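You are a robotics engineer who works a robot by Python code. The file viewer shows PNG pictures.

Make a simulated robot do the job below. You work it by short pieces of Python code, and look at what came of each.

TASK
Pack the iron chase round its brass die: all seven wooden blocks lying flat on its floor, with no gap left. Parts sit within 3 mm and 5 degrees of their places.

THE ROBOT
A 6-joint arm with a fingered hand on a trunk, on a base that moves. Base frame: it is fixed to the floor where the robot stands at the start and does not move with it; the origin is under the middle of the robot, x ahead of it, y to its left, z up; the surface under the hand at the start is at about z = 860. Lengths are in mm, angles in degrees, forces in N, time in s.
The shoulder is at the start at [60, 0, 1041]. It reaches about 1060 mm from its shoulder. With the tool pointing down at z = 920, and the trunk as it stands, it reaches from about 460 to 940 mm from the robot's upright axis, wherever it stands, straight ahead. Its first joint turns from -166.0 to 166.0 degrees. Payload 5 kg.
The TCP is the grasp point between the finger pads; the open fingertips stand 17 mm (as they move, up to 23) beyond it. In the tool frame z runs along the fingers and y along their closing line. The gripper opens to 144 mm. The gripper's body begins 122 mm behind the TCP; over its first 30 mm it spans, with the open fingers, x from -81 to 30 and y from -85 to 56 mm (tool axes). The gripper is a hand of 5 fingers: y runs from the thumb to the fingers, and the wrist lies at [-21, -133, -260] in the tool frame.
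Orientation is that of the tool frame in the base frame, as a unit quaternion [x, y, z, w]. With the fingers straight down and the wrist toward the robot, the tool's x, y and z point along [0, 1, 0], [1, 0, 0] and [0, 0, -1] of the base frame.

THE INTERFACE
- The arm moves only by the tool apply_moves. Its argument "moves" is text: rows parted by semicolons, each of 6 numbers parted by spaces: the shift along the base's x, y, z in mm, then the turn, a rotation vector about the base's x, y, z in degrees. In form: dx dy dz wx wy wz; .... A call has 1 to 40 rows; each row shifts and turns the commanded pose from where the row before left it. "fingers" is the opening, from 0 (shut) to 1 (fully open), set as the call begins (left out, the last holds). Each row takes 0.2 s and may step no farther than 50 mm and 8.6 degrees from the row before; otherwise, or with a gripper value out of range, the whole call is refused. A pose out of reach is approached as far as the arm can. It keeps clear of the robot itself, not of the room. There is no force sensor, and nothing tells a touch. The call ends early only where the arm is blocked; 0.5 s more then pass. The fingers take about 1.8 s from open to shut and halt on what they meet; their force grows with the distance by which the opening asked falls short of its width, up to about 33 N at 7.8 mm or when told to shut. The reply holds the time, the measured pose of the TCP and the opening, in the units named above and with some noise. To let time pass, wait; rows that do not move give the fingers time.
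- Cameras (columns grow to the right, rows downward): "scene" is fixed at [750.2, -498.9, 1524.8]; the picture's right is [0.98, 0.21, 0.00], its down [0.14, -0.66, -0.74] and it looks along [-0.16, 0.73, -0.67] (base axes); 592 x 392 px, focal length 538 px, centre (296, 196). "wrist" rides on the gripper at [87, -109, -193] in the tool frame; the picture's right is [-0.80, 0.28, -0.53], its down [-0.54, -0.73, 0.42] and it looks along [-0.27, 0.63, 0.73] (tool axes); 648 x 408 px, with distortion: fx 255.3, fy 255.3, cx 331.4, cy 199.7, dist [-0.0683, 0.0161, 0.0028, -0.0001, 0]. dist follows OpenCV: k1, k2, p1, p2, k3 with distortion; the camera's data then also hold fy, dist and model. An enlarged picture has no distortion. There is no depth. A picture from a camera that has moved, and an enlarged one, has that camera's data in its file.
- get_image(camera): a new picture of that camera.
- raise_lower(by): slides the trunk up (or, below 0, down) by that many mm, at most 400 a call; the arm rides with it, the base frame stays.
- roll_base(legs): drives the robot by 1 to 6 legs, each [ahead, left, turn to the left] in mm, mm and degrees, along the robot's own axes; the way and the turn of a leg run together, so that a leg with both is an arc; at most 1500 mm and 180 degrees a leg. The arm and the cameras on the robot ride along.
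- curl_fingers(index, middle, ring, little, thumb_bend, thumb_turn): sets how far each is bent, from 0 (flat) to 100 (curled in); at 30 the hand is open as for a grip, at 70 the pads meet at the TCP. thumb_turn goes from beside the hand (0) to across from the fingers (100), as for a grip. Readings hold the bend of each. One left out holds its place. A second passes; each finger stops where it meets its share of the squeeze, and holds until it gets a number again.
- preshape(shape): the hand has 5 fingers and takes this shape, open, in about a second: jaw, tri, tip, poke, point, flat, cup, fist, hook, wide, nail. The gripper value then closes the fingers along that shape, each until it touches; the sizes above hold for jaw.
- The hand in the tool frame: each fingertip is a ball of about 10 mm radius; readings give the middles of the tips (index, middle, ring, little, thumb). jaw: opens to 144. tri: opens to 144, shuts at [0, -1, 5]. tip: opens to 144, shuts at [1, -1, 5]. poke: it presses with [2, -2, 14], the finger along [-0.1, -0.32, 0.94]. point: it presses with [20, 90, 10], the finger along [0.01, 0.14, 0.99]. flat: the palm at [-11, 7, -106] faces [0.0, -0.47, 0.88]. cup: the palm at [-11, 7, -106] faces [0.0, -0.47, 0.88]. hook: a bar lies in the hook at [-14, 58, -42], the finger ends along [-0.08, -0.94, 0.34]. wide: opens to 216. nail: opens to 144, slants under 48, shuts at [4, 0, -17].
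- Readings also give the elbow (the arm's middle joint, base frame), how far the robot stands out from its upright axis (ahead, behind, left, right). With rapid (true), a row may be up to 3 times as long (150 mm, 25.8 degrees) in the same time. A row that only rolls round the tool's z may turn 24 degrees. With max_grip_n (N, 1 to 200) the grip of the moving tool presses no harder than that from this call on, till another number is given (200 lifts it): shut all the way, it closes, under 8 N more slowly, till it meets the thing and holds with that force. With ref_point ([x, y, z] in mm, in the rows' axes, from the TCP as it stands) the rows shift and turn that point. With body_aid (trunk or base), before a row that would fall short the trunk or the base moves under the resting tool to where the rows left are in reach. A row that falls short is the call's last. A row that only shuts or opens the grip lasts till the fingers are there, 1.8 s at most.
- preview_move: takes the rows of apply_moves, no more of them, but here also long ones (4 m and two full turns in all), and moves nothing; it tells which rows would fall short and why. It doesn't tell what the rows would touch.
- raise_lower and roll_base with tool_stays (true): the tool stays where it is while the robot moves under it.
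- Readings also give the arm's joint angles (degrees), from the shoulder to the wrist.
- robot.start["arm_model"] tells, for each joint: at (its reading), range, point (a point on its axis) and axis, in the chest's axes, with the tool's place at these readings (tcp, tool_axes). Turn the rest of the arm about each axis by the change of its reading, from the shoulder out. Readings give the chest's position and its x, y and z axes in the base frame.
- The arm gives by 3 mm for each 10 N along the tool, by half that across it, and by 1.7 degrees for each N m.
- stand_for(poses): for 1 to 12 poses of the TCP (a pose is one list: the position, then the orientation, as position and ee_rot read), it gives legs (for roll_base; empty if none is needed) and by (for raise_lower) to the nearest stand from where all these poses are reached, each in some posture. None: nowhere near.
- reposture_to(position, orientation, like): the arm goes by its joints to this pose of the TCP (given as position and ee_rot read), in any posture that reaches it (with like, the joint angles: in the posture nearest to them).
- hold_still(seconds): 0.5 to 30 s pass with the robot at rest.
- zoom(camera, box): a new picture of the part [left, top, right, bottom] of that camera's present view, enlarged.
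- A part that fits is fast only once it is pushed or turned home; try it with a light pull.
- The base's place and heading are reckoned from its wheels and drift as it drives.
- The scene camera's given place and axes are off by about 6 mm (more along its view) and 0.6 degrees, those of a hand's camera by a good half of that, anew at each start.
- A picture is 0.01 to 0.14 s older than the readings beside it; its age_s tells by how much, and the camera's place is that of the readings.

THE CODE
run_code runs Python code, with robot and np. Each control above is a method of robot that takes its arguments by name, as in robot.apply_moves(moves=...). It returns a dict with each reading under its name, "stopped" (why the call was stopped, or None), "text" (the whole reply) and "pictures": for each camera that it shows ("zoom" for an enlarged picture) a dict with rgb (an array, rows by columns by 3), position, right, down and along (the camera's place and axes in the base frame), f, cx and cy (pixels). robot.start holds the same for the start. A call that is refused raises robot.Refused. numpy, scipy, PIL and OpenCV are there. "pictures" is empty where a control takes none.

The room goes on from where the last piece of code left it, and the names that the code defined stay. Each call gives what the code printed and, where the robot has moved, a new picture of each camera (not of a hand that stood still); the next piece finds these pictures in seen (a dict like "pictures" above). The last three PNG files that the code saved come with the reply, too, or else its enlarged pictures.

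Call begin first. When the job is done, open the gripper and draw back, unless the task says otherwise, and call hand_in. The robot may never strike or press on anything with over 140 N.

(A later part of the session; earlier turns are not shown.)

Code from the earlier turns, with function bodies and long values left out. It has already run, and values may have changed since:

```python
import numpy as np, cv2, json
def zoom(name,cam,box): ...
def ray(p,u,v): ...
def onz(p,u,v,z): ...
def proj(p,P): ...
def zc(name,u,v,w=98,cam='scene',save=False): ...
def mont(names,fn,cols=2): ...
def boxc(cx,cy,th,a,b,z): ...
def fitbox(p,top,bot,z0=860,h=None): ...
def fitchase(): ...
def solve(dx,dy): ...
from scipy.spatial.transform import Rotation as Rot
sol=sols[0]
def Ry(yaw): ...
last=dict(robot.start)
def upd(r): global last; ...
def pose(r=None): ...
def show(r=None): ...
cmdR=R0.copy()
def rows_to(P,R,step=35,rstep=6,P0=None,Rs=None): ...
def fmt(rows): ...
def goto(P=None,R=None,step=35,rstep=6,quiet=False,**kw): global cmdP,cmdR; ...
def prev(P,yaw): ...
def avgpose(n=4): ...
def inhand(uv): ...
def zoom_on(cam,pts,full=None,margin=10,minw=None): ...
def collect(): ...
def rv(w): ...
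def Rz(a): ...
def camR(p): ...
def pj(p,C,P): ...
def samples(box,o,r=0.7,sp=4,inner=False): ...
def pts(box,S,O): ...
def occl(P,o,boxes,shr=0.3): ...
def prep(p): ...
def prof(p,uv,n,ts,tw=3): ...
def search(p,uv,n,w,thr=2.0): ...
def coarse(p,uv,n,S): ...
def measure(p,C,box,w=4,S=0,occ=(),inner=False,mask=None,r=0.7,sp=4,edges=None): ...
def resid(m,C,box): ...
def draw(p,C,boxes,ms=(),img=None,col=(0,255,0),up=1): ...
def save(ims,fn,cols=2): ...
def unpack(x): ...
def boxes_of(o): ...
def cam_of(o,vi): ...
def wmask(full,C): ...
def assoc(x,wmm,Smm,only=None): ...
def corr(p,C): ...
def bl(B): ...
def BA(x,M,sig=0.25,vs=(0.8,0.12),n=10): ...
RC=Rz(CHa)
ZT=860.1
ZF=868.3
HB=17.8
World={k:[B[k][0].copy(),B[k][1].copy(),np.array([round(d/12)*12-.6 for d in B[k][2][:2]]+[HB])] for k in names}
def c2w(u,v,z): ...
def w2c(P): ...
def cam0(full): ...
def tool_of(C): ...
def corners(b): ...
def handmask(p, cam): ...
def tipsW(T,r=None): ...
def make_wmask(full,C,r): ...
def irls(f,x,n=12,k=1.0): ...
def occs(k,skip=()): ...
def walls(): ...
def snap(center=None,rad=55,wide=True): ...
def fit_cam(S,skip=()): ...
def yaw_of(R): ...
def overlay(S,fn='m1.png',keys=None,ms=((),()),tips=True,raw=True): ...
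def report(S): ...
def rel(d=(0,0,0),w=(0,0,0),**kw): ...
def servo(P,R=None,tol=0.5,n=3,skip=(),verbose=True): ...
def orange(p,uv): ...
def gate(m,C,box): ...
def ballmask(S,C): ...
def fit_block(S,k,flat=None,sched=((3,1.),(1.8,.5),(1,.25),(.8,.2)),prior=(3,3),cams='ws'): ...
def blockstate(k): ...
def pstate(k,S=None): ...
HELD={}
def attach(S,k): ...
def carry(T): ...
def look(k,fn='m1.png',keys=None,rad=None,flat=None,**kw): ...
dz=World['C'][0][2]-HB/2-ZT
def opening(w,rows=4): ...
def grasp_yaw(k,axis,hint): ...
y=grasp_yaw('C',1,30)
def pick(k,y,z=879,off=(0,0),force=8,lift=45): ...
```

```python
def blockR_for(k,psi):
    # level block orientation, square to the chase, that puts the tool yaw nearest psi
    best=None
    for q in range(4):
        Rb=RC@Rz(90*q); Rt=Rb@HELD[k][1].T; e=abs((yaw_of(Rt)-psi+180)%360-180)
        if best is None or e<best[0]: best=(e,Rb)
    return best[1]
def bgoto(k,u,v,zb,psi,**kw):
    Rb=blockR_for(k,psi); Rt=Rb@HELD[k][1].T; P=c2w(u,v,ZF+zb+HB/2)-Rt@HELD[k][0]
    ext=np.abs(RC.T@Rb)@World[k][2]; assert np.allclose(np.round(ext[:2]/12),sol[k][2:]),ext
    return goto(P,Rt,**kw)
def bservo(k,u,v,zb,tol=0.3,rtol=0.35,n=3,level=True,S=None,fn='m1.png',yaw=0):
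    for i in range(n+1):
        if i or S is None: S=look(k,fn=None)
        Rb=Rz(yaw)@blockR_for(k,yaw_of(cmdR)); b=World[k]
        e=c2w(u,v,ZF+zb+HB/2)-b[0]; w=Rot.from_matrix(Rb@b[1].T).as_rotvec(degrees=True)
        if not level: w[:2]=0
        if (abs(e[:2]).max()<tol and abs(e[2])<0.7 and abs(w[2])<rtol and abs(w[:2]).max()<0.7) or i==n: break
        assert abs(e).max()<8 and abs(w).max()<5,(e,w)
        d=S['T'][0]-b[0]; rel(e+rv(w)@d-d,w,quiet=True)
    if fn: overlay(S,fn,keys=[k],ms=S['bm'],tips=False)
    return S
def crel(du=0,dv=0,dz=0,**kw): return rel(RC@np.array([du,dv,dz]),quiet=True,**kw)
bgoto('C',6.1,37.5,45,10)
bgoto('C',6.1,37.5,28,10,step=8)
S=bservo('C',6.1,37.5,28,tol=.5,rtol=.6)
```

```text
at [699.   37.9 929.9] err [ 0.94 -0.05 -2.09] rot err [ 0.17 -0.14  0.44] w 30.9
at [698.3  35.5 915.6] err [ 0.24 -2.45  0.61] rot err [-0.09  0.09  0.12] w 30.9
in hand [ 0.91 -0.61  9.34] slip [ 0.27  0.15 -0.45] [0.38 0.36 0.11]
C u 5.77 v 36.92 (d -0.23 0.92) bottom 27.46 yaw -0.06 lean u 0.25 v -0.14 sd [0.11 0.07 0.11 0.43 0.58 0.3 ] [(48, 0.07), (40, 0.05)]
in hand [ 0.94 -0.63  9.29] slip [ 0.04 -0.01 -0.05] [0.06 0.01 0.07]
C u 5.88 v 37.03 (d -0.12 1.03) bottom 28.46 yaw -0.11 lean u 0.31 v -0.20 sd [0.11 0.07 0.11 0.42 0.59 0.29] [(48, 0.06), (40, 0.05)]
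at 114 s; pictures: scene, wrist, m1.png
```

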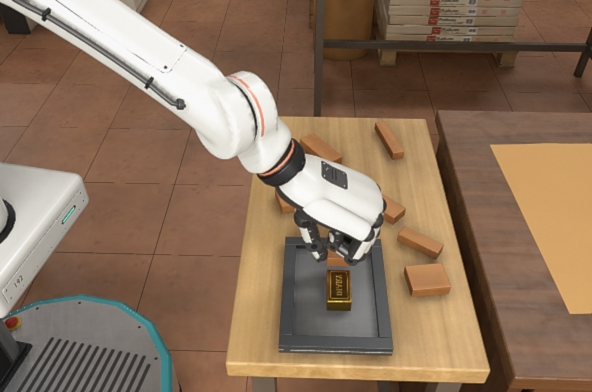

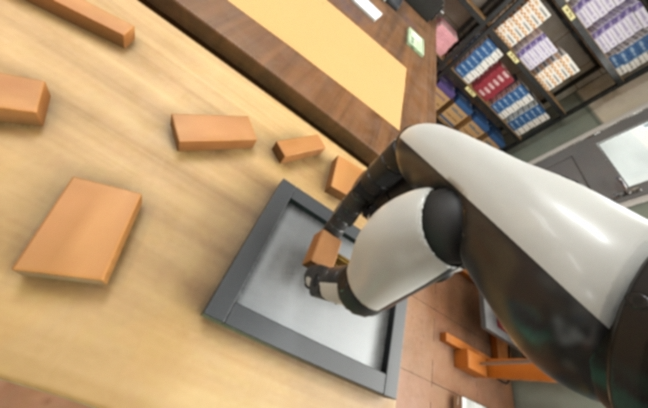

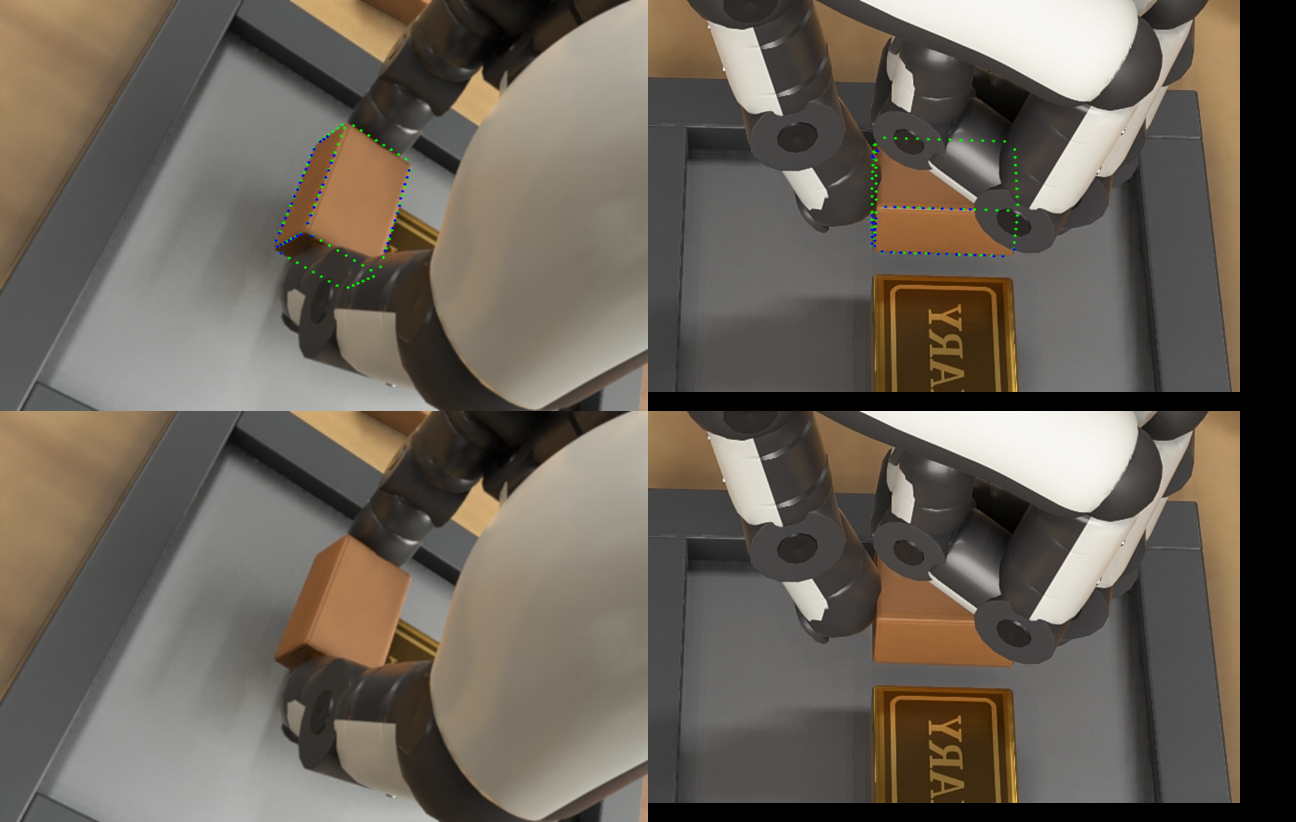

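```python
crel(0,0.3,-14,step=4); S=look('C',fn=None,prior=(.5,1))
s=blockstate('C'); crel(6.1-s['u'],37.2-s['v'],2-s['zb'],step=3); S=look('C',fn=None,prior=(.5,1))
s=blockstate('C'); crel(6.1-s['u'],35.5-s['v'],0.8-s['zb'],step=1); S=look('C',prior=(.5,1),keys=['C','die','in'])
```

```text
in hand [ 0.89 -0.69  9.36] slip [-0.06 -0.06  0.06] [ 0.21 -0.01  0.38]
C u 4.88 v 38.43 (d -1.12 2.43) bottom 14.64 yaw -0.52 lean u 0.50 v -0.11 sd [0.13 0.08 0.17 0.45 0.65 0.34] [(43, 0.04), (23, 0.05)]
in hand [ 0.59 -0.8   9.71] slip [-0.3  -0.11  0.35] [ 0.26  0.05 -0.56]
C u 6.26 v 37.11 (d 0.26 1.11) bottom 1.15 yaw 0.05 lean u 0.76 v -0.16 sd [0.16 0.14 0.39 0.51 0.73 0.41] [(42, 0.06), (11, 0.13)]
in hand [ 0.52 -0.83  9.97] slip [-0.07 -0.03  0.26] [0.08 0.01 0.02]
C u 6.47 v 35.73 (d 0.47 -0.27) bottom 0.68 yaw 0.03 lean u 0.85 v -0.21 sd [0.23 0.15 0.4  0.52 0.9  0.52] [(40, 0.06), (4, 0.09)]
at 118 s; pictures: scene, wrist, m1.png
```

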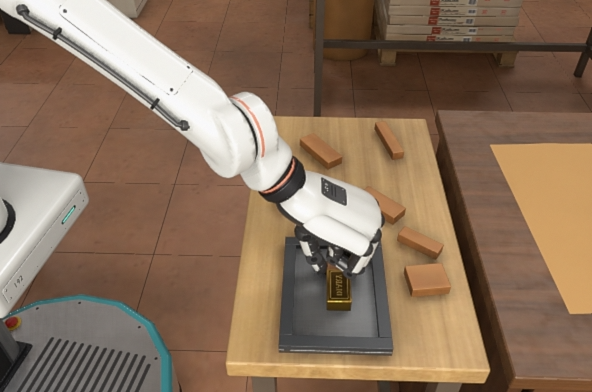

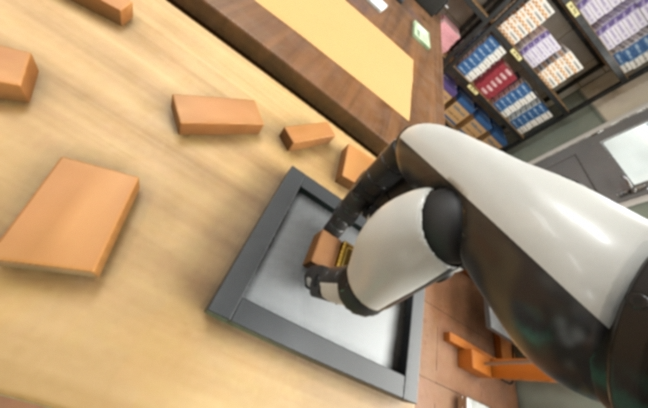

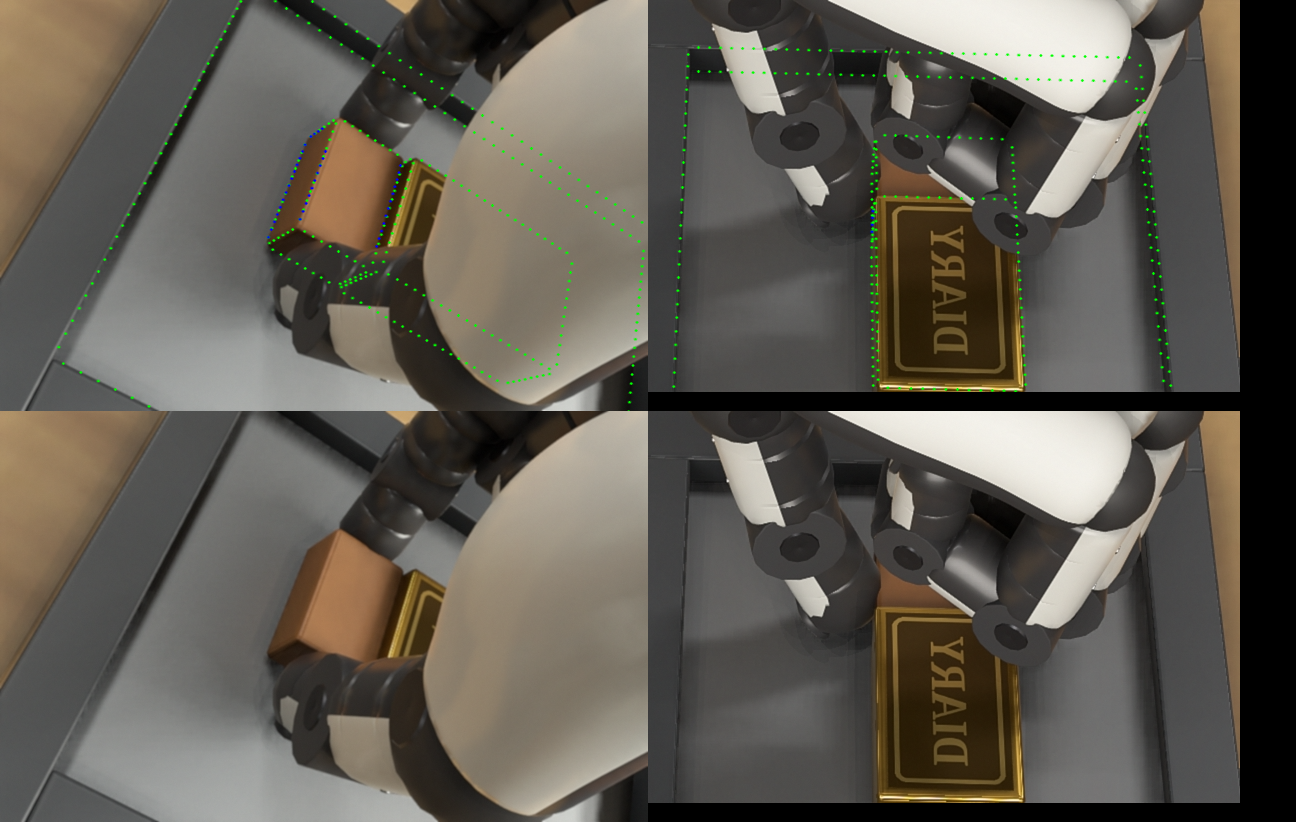

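```python
crel(-0.4,-0.2,-0.8); S=look('C',fn=None,prior=(.5,1))
opening(44); HELD.clear()
crel(0,0,12,step=4); crel(0,0,40,step=15)
goto(c2w(10,120,945),10)
S=look('C',flat=ZF,keys=['C','die','in'])
```

```text
in hand [ 0.44 -0.78 10.18] slip [-0.07  0.05  0.21] [ 0.02  0.09 -0.08]
C u 4.88 v 35.97 (d -1.12 -0.03) bottom 0.41 yaw 0.12 lean u 0.89 v -0.27 sd [0.21 0.15 0.39 0.52 0.89 0.5 ] [(40, 0.07), (6, 0.03)]
opening 44.7 [[0.6, 33.1, 5.5], [-12.4, -5.1, -68.4], [0.0, -33.8, 5.2]]
at [685.  119.  945.5] err [-1.61 -1.46  0.5 ] rot err [-0.32 -0.03 -0.02] w 44.9
C u 4.67 v 35.45 (d -1.33 -0.55) bottom -0.00 yaw -0.55 lean u 0.00 v 0.00 sd [0.09 0.15 0.05 0.02 0.02 0.55] [(0, None), (54, 0.15)]
at 125 s; pictures: scene, wrist, m1.png
```

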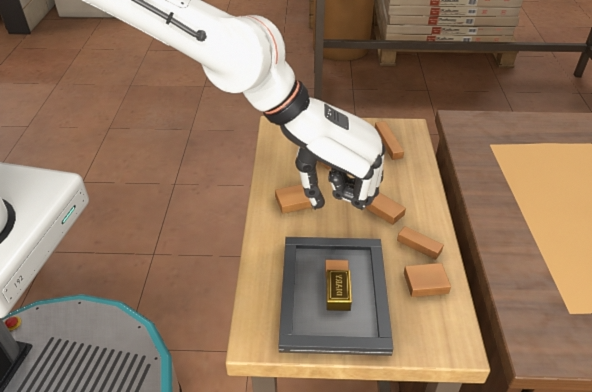

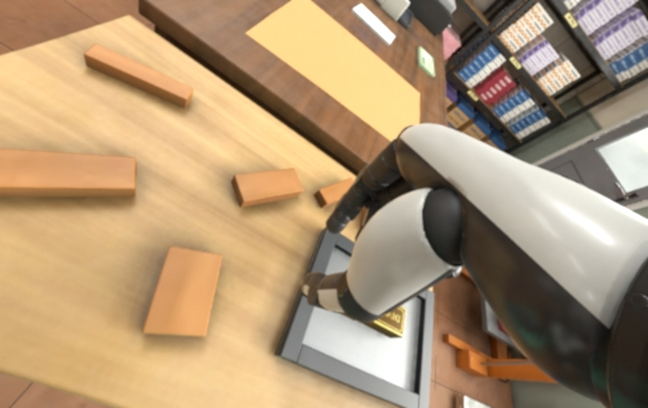

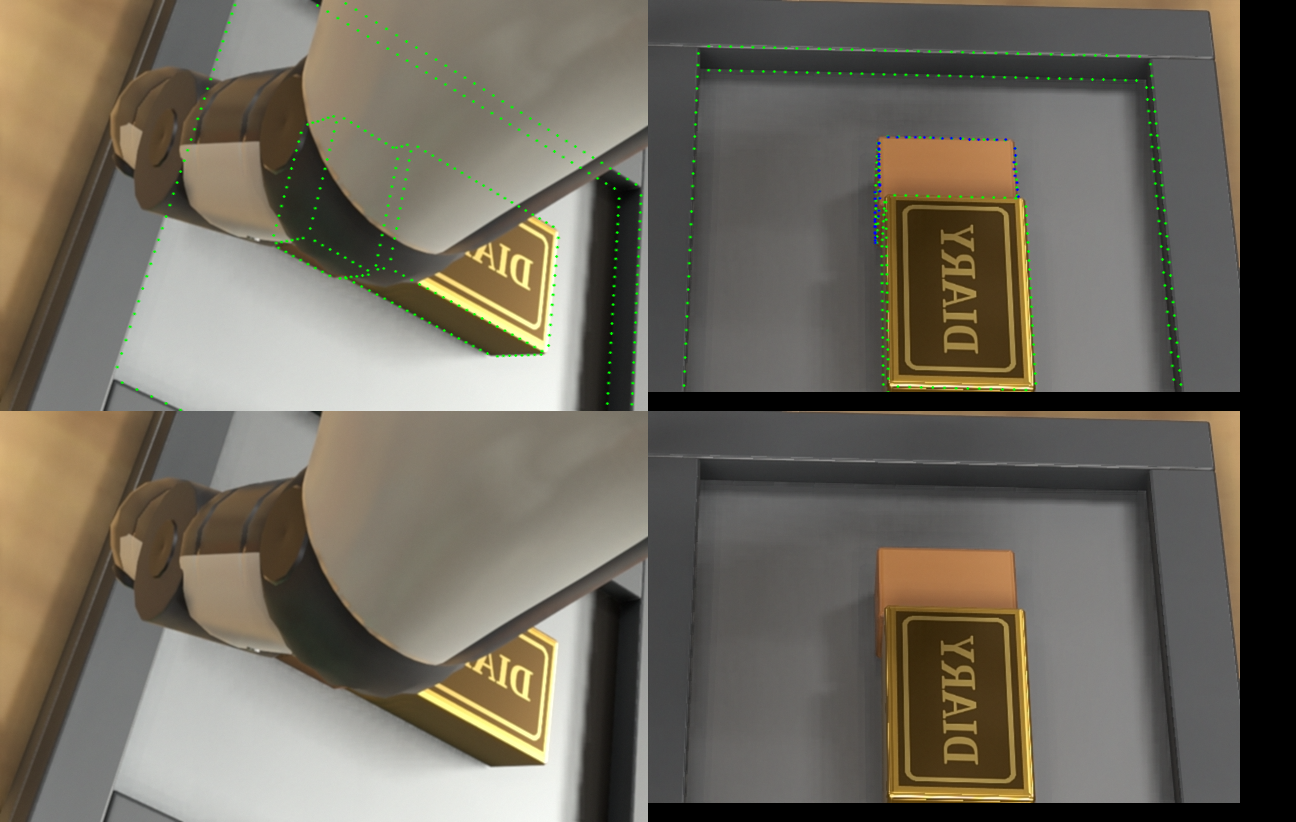

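```python
y=grasp_yaw('E',1,-30); print(y, World['E'][2])
c=World['E'][0]
goto([c[0],c[1],935],y,fingers=99/144)
S=pick('E',y)
```

```text
-32.4022241543376 [35.4 83.4 17.8]
at [747.3 204.7 934.6] err [-1.51 -0.22 -0.4 ] rot err [-0.11  0.2   0.14] w 99.1
servo left [ 0.13 -0.5   0.39] [ 0.14  0.21 -0.01] iters 1
servo left [-0.5  -0.19 -0.05] [-0.21  0.04  0.02] iters 1
tool(vis) [749.54 204.01 878.9 ] vs cmd [-0.9   0.13  0.91] rot [-0.05 -0.03  0.47] | vs read [ 0.84 -0.49 -0.9 ] | cam corr [ 0.14 -0.01  0.18 -0.09 -0.    0.2 ] sd [0.07 0.06 0.14]
at [748.7 204.6 879.8] err [-1.74  0.73  1.81] rot err [-0.11  0.    0.37] w 79.8
E u 84.42 v 193.55 (d 42.42 187.55) bottom -8.14 yaw -42.42 lean u -0.23 v -0.48 sd [0.06 0.07 0.08 0.24 0.19 0.08] [(93, 0.03), (97, 0.1)]
grip 77.8 [[-0.3, 47.1, 6.1], [-12.0, -3.2, -82.8], [-34.9, -8.6, -91.2], [-52.2, -8.3, -100.3], [-0.3, -52.1, 4.0]]
in hand [ 0.31 -3.19  9.25] slip [-0.02  0.16 -0.31] [ 0.1  -0.76 -0.01]
E u 84.62 v 194.78 (d 42.62 188.78) bottom 36.25 yaw -42.40 lean u 0.33 v 0.14 sd [0.07 0.08 0.07 0.23 0.19 0.09] [(90, 0.09), (99, 0.06)]
at 138 s; pictures: scene, wrist, m1.png
```

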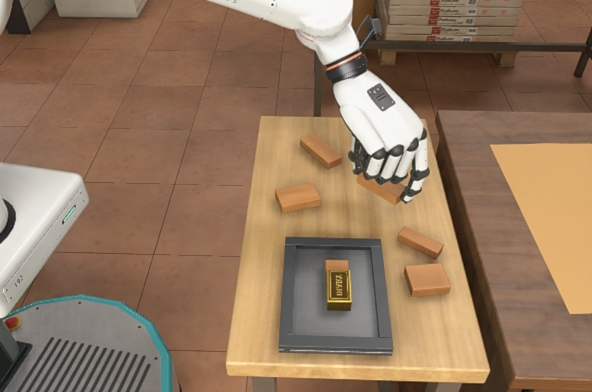

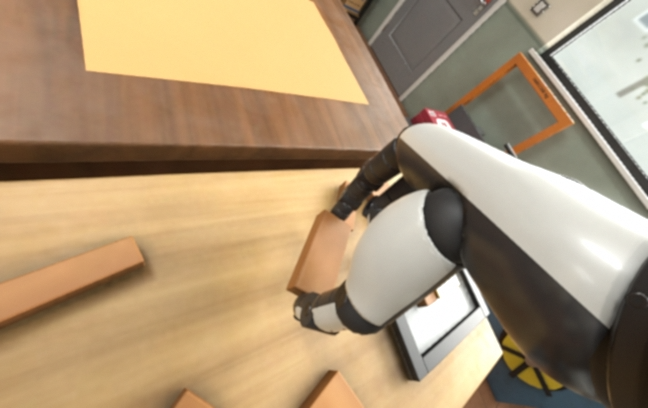

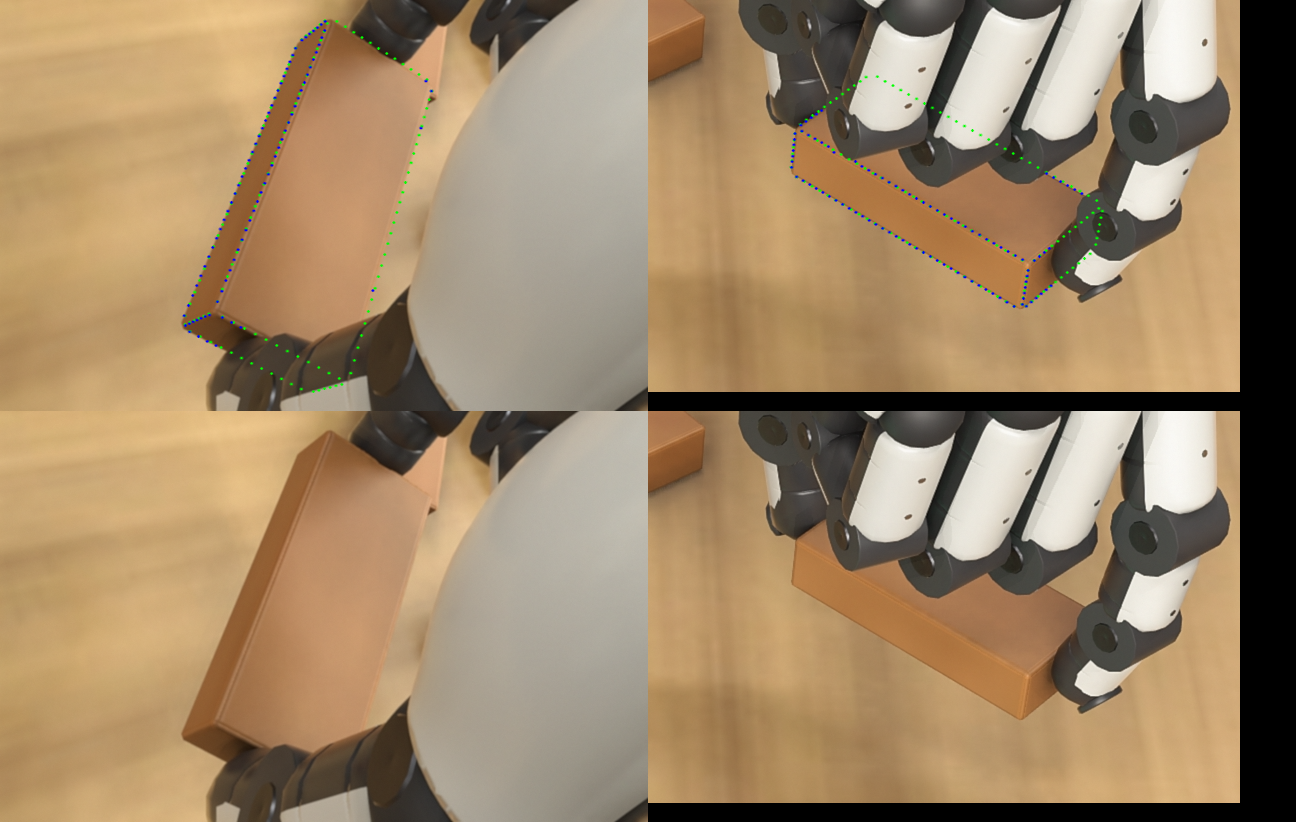

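```python
rel((0,0,15),quiet=True)
bgoto('E',45,6,50,-80)
bgoto('E',45,6,30,-80,step=8)
S=bservo('E',45,6,30,tol=.8,rtol=.3,fn=None)
crel(0,0,-15,step=4)
S=bservo('E',44,6,14,tol=.6,rtol=.25,fn=None)
overlay(S,keys=['E','C','die','in'],ms=S['bm'],tips=False); report(S)
```

```text
at [740.9  11.7 936.5] err [-0.35  0.52  0.05] rot err [ 0.38 -0.16  0.03] w 77.8
at [741.7  10.1 917.9] err [ 0.45 -1.08  1.45] rot err [ 0.14 -0.06  0.03] w 77.8
in hand [ 0.09 -3.15 10.15] slip [-0.22  0.04  0.9 ] [-0.19 -0.13  0.09]
E u 44.38 v 4.65 (d 2.38 -1.35) bottom 29.92 yaw 0.02 lean u 0.09 v -0.16 sd [0.06 0.14 0.19 0.34 0.28 0.12] [(92, 0.04), (44, 0.06)]
in hand [ 0.08 -3.13 10.24] slip [-0.01  0.02  0.09] [-0.03  0.12  0.07]
E u 45.51 v 6.37 (d 3.51 0.37) bottom 29.59 yaw -0.05 lean u 0.11 v 0.41 sd [0.06 0.14 0.19 0.34 0.28 0.11] [(92, 0.05), (45, 0.09)]
in hand [ 0.16 -3.28 10.11] slip [ 0.08 -0.15 -0.13] [0.24 0.11 0.05]
E u 45.85 v 6.91 (d 3.85 0.91) bottom 13.91 yaw -0.11 lean u -0.00 v 0.27 sd [0.06 0.15 0.19 0.35 0.28 0.12] [(93, 0.04), (44, 0.09)]
in hand [ 0.14 -3.25 10.27] slip [-0.02  0.03  0.16] [-0.07  0.11 -0.03]
E u 43.97 v 5.60 (d 1.97 -0.40) bottom 13.80 yaw -0.11 lean u -0.01 v -0.22 sd [0.06 0.15 0.2  0.35 0.29 0.12] [(93, 0.05), (43, 0.08)]
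tool(vis) [740.52  10.53 901.25] vs cmd [ 0.57 -0.84 -0.37] rot [ 0.11  0.31 -0.01] | vs read [-0.88 -0.27 -1.25] | cam corr [ 0.28 -0.56  0.04  0.05  0.13 -0.05] sd [0.07 0.05 0.16]
at 146 s; pictures: scene, wrist, m1.png
```

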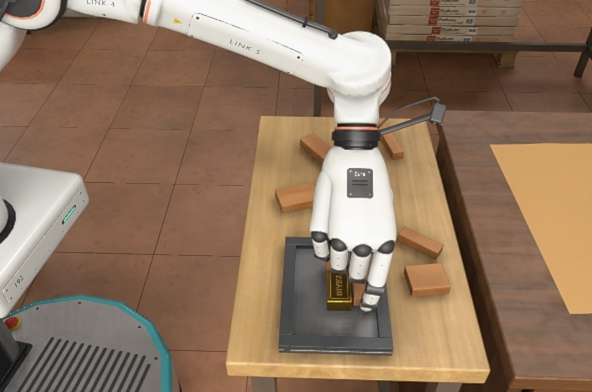

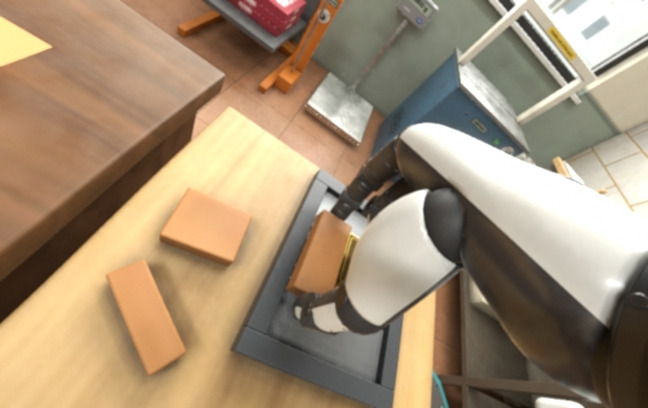

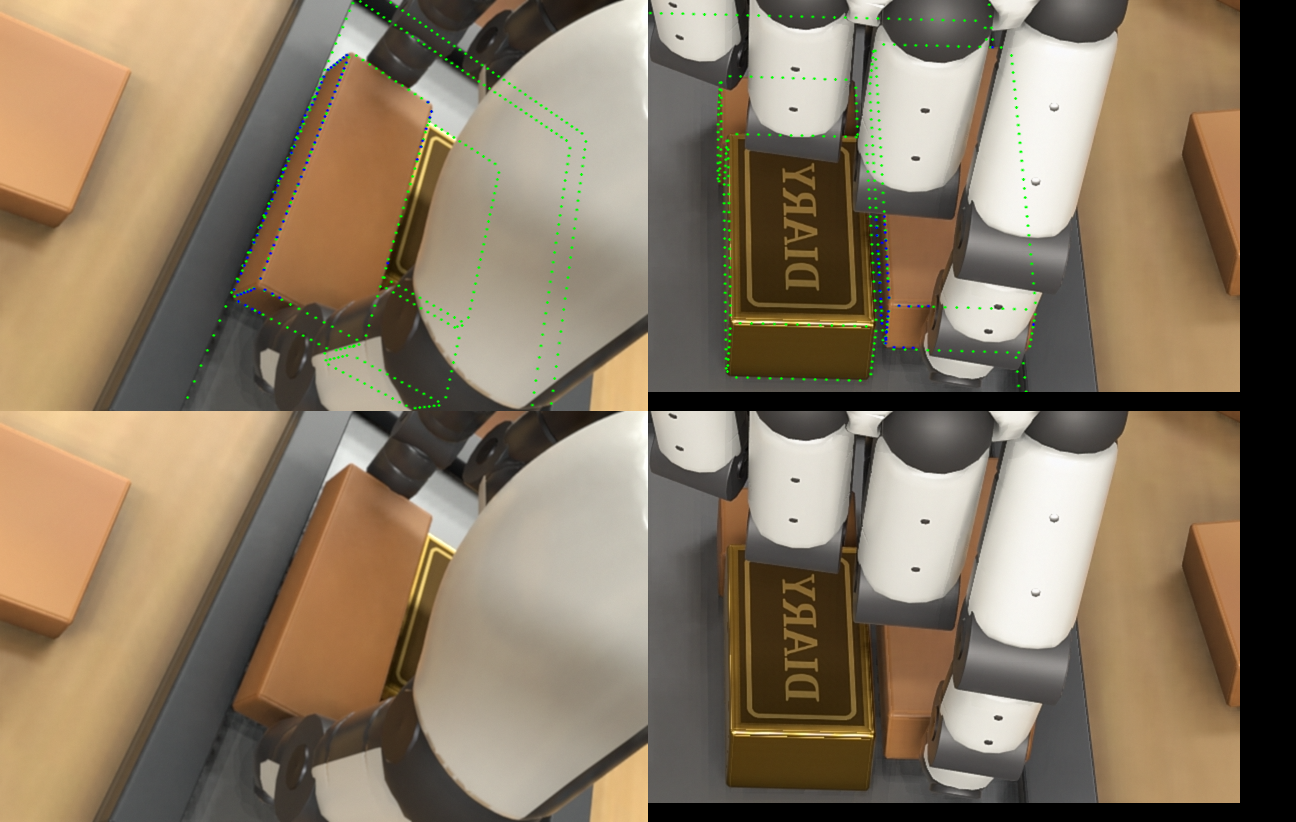

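```python
s=blockstate('E'); crel(41.5-s['u'],6-s['v'],12.5-s['zb'],step=1)
S=look('E',prior=(.7,1),keys=['E','die','in']); report(S)
```

```text
in hand [ 1.05 -3.19 10.04] slip [ 0.91  0.06 -0.23] [-0.02  0.34  0.1 ]
E u 41.81 v 6.17 (d -0.19 0.17) bottom 13.79 yaw -0.09 lean u -0.46 v -0.16 sd [0.06 0.13 0.16 0.27 0.28 0.11] [(106, 0.03), (33, 0.06)]
tool(vis) [737.37  10.62 901.02] vs cmd [-0.08 -0.72  0.7 ] rot [0.09 0.19 0.11] | vs read [-0.83 -0.68 -0.68] | cam corr [ 0.07 -1.05 -0.12  0.05  0.1  -0.  ] sd [0.07 0.05 0.17]
at 148 s; pictures: scene, wrist, m1.png
```

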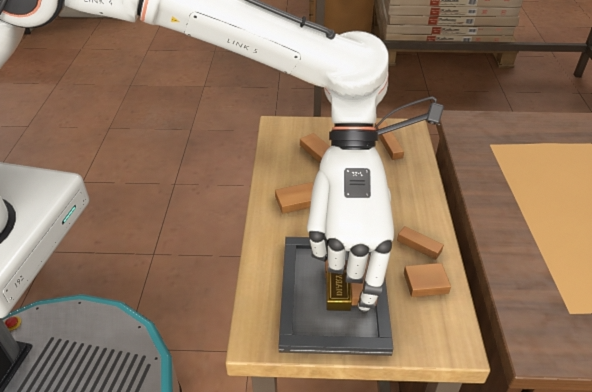

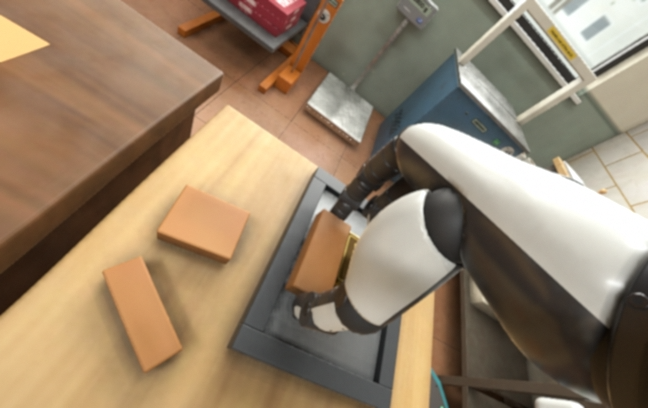

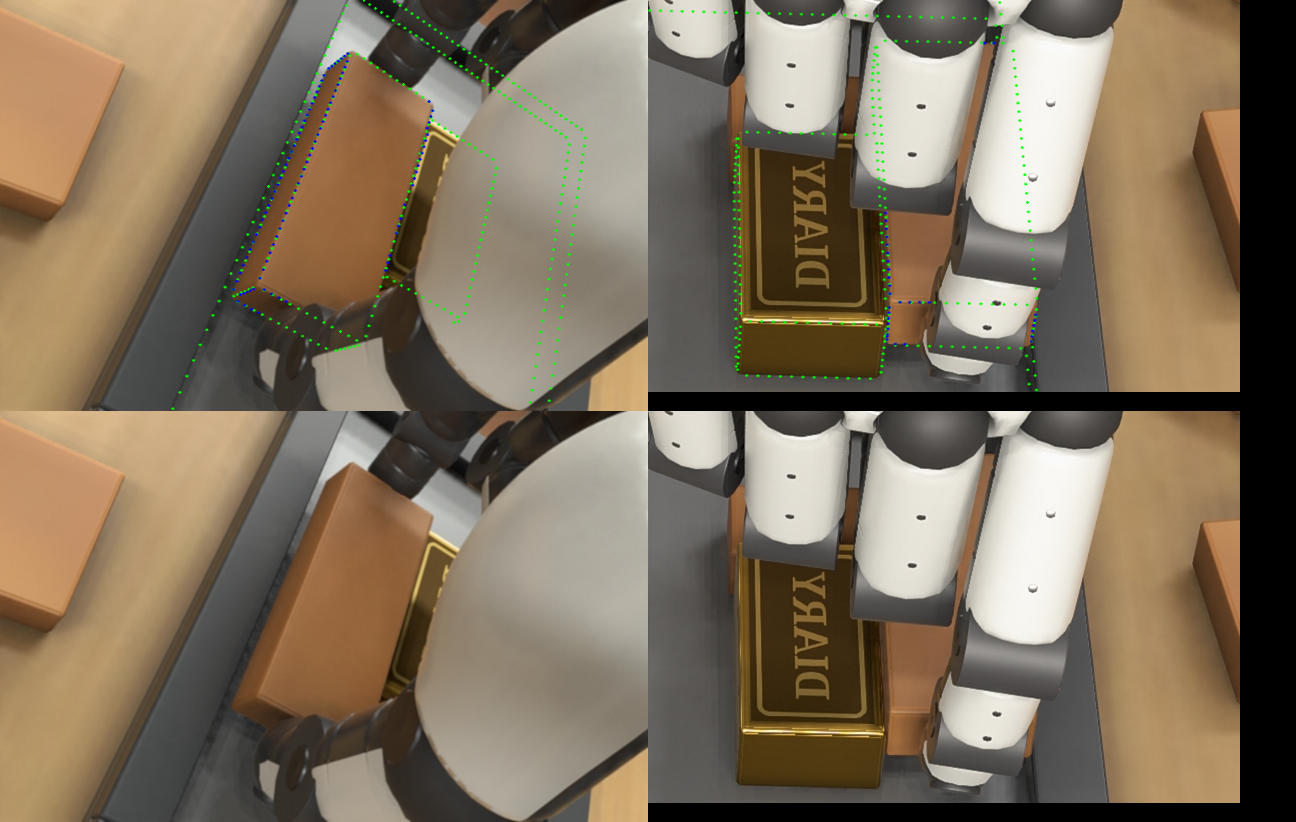

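```python
crel(0,0,-6.5,step=1.5)
S=look('E',prior=(.7,1),keys=['E','die','in']); s=blockstate('E')
if s['zb']<8.5 and abs(s['tu'])<2.5:
    crel(0.3,6-s['v'],1-s['zb'],step=1.5)
    S=look('E',prior=(.7,1),keys=['E','die','in'])
report(S)
```

```text
in hand [ 1.12 -3.12 10.03] slip [ 0.07  0.07 -0.01] [-0.04 -0.87 -0.05]
E u 41.77 v 6.01 (d -0.23 0.01) bottom 7.13 yaw -0.05 lean u 0.43 v -0.06 sd [0.06 0.13 0.17 0.27 0.28 0.11] [(107, 0.04), (34, 0.06)]
in hand [ 0.98 -3.25  9.87] slip [-0.14 -0.12 -0.16] [ 0.5   0.75 -0.02]
E u 41.98 v 6.67 (d -0.02 0.67) bottom 1.33 yaw -0.09 lean u -0.29 v -0.63 sd [0.11 0.18 0.22 0.35 0.43 0.15] [(66, 0.05), (20, 0.15)]
tool(vis) [737.54  11.11 888.38] vs cmd [-0.21 -0.27  0.7 ] rot [0.09 0.23 0.03] | vs read [-0.06 -0.79 -0.22] | cam corr [-0.15 -0.32  0.85  0.04  0.06 -0.03] sd [0.05 0.05 0.16]
at 152 s; pictures: scene, wrist, m1.png
```

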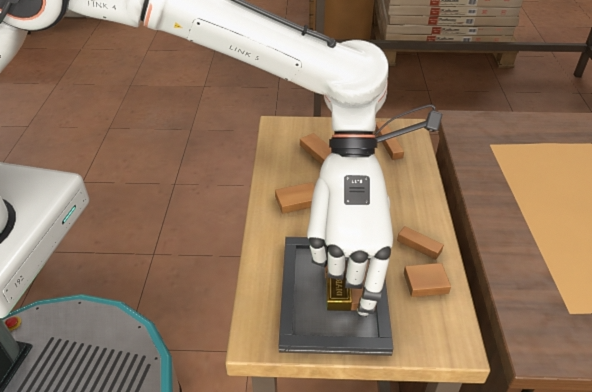

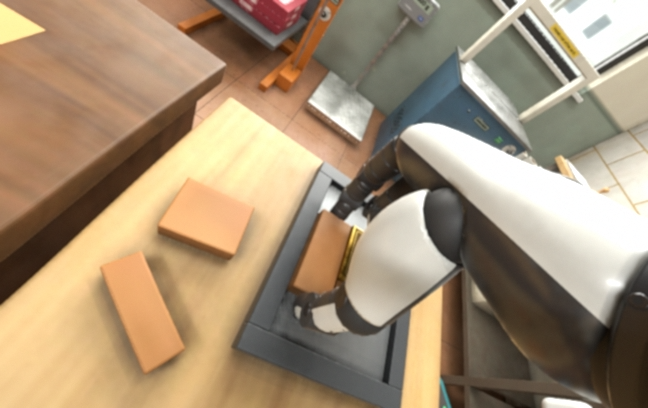

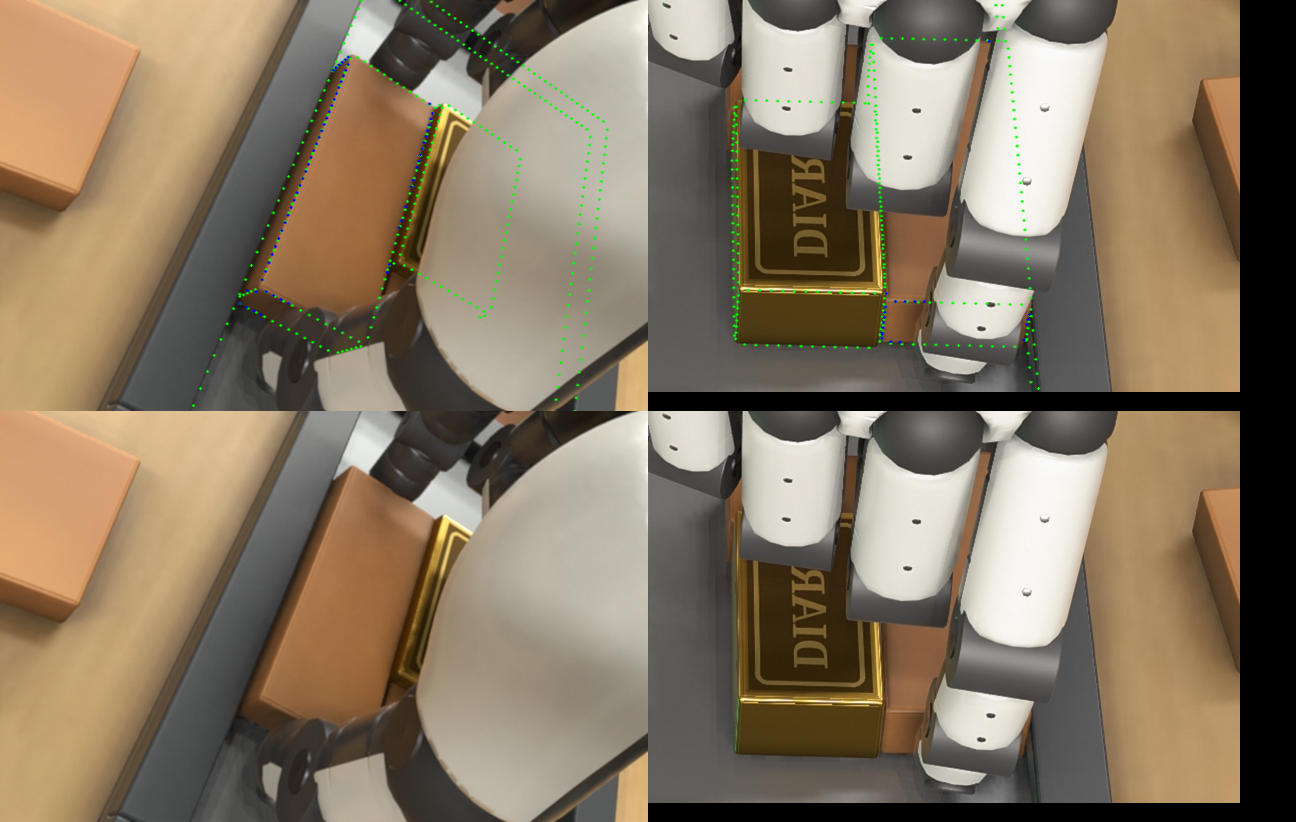

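```python
crel(0.3,0,-1.2,step=1)
S=look('E',prior=(.7,1),fn=None)
opening(93); HELD.clear()
S=look('E',flat=ZF,keys=['E','die','in'])
```

```text
in hand [ 0.95 -3.37  9.78] slip [-0.03 -0.13 -0.09] [0.31 0.53 0.1 ]
E u 42.14 v 6.32 (d 0.14 0.32) bottom 0.34 yaw -0.21 lean u -0.85 v -0.96 sd [0.11 0.22 0.23 0.42 0.43 0.17] [(65, 0.05), (20, 0.16)]
opening 92.9 [[-0.4, 56.0, 6.5], [-11.2, -5.1, -67.2], [0.4, -58.2, 3.4]]
E u 41.95 v 5.99 (d -0.05 -0.01) bottom -0.01 yaw -0.06 lean u -0.00 v -0.00 sd [0.06 0.1  0.05 0.02 0.02 0.12] [(74, 0.09), (19, 0.22)]
at 155 s; pictures: scene, wrist, m1.png
```

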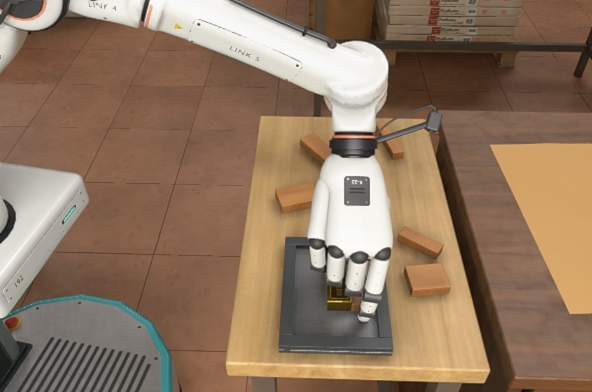

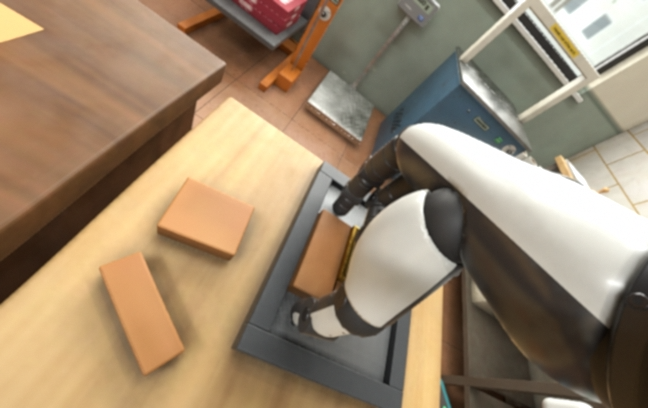

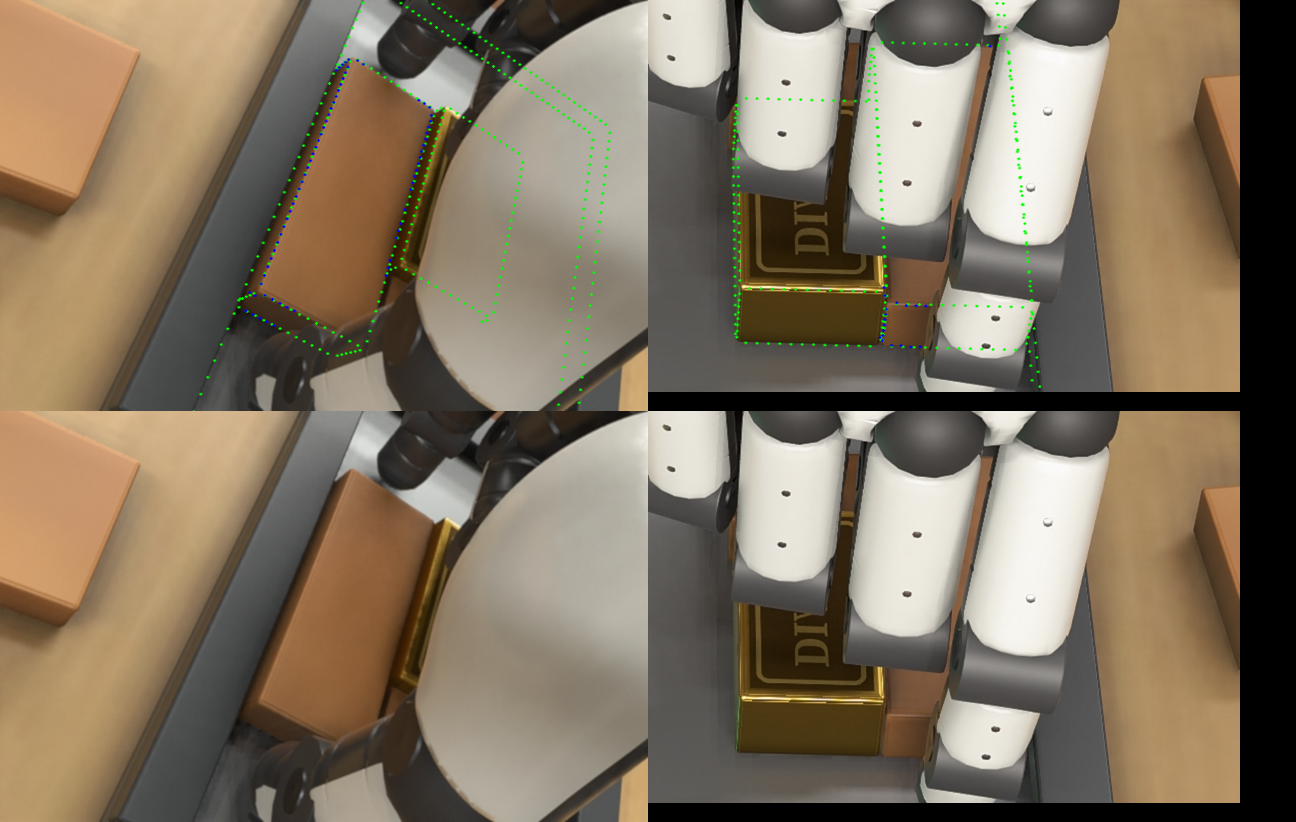

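```python
crel(0,0,12,step=4); crel(0,0,45,step=15)
def Rt(y,tilt): return Ry(y)@rv([tilt,0,0])
def pick(k,y,z=879,tilt=0,off=(0,0),force=8,lift=45):
    R=Rt(y,tilt); c=World[k][0]+Ry(y)@np.array([off[0],off[1]+0.6,0])
    goto([c[0],c[1],900],R,step=15,quiet=True)
    S=servo([c[0],c[1],900],R,tol=0.8,n=2)
    rel((0,0,z+3-900),step=5,quiet=True)
    S=servo([c[0],c[1],z+3],R,tol=0.6,n=2)
    rel((0,0,z-S['T'][0][2]),step=2,quiet=True)
    S=fit_cam(snap())
    for i in range(3):
        if abs(S['T'][0][2]-z)<0.45: break
        rel((0,0,z-S['T'][0][2]),quiet=True); S=fit_cam(snap())
    report(S)
    rel(fingers=0,max_grip_n=force); upd(robot.hold_still(seconds=0.7))
    S=look(k,fn=None); attach(S,k); print('grip',last['width'],last['fingertips'])
    rel((0,0,8),step=3,quiet=True); rel((0,0,lift-8),step=12,quiet=True)
    S=look(k); tp=(tipsW(S['T'])-World[k][0])@World[k][1]; print('tips on block',tp[0],tp[4])
    return S
y=grasp_yaw('D',0,30); print(y, World['D'][2])
c=World['D'][0]
goto([c[0],c[1],945],y,fingers=87/144)
S=pick('D',y,z=879.8,tilt=-1.4)
```

```text
29.14048129822511 [71.4 47.4 17.8]
at [602.7 193.9 947.3] err [1.48 0.83 2.3 ] rot err [-0.12 -0.2   0.09] w 87.0
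servo left [-0.09  0.34 -0.13] [ 0.18 -0.17 -0.05] iters 2
servo left [-0.09  0.16 -0.5 ] [ 0.16 -0.2  -0.07] iters 1
tool(vis) [602.09 193.22 879.48] vs cmd [-0.18  1.78  1.48] rot [-0.4   0.25  0.21] | vs read [-0.81  2.02 -1.72] | cam corr [ 0.19  0.11 -0.2   0.06 -0.08  0.01] sd [0.13 0.06 0.17]
at [602.9 191.2 881.1] err [ 0.63 -0.23  3.1 ] rot err [-0.3   0.29  0.2 ] w 65.0
D u -62.20 v 206.05 (d -86.20 266.05) bottom -7.53 yaw 18.76 lean u -0.04 v -0.02 sd [0.07 0.06 0.09 0.23 0.18 0.1 ] [(87, 0.03), (118, 0.1)]
grip 65.1 [[0.2, 41.3, 6.6], [-11.3, -2.6, -84.0], [-35.3, -7.6, -93.2], [-52.1, -7.8, -100.2], [0.4, -45.9, 4.4]]
in hand [ 0.05 -1.83  9.97] slip [-0.16  0.15  0.08] [ 0.06 -0.59 -0.09]
D u -63.36 v 205.77 (d -87.36 265.77) bottom 37.61 yaw 18.90 lean u -0.14 v 0.40 sd [0.06 0.06 0.07 0.18 0.16 0.11] [(85, 0.08), (122, 0.03)]
tips on block [43.06  0.27  4.23] [-44.17   0.15   4.69]
at 178 s; pictures: scene, wrist, m1.png
```

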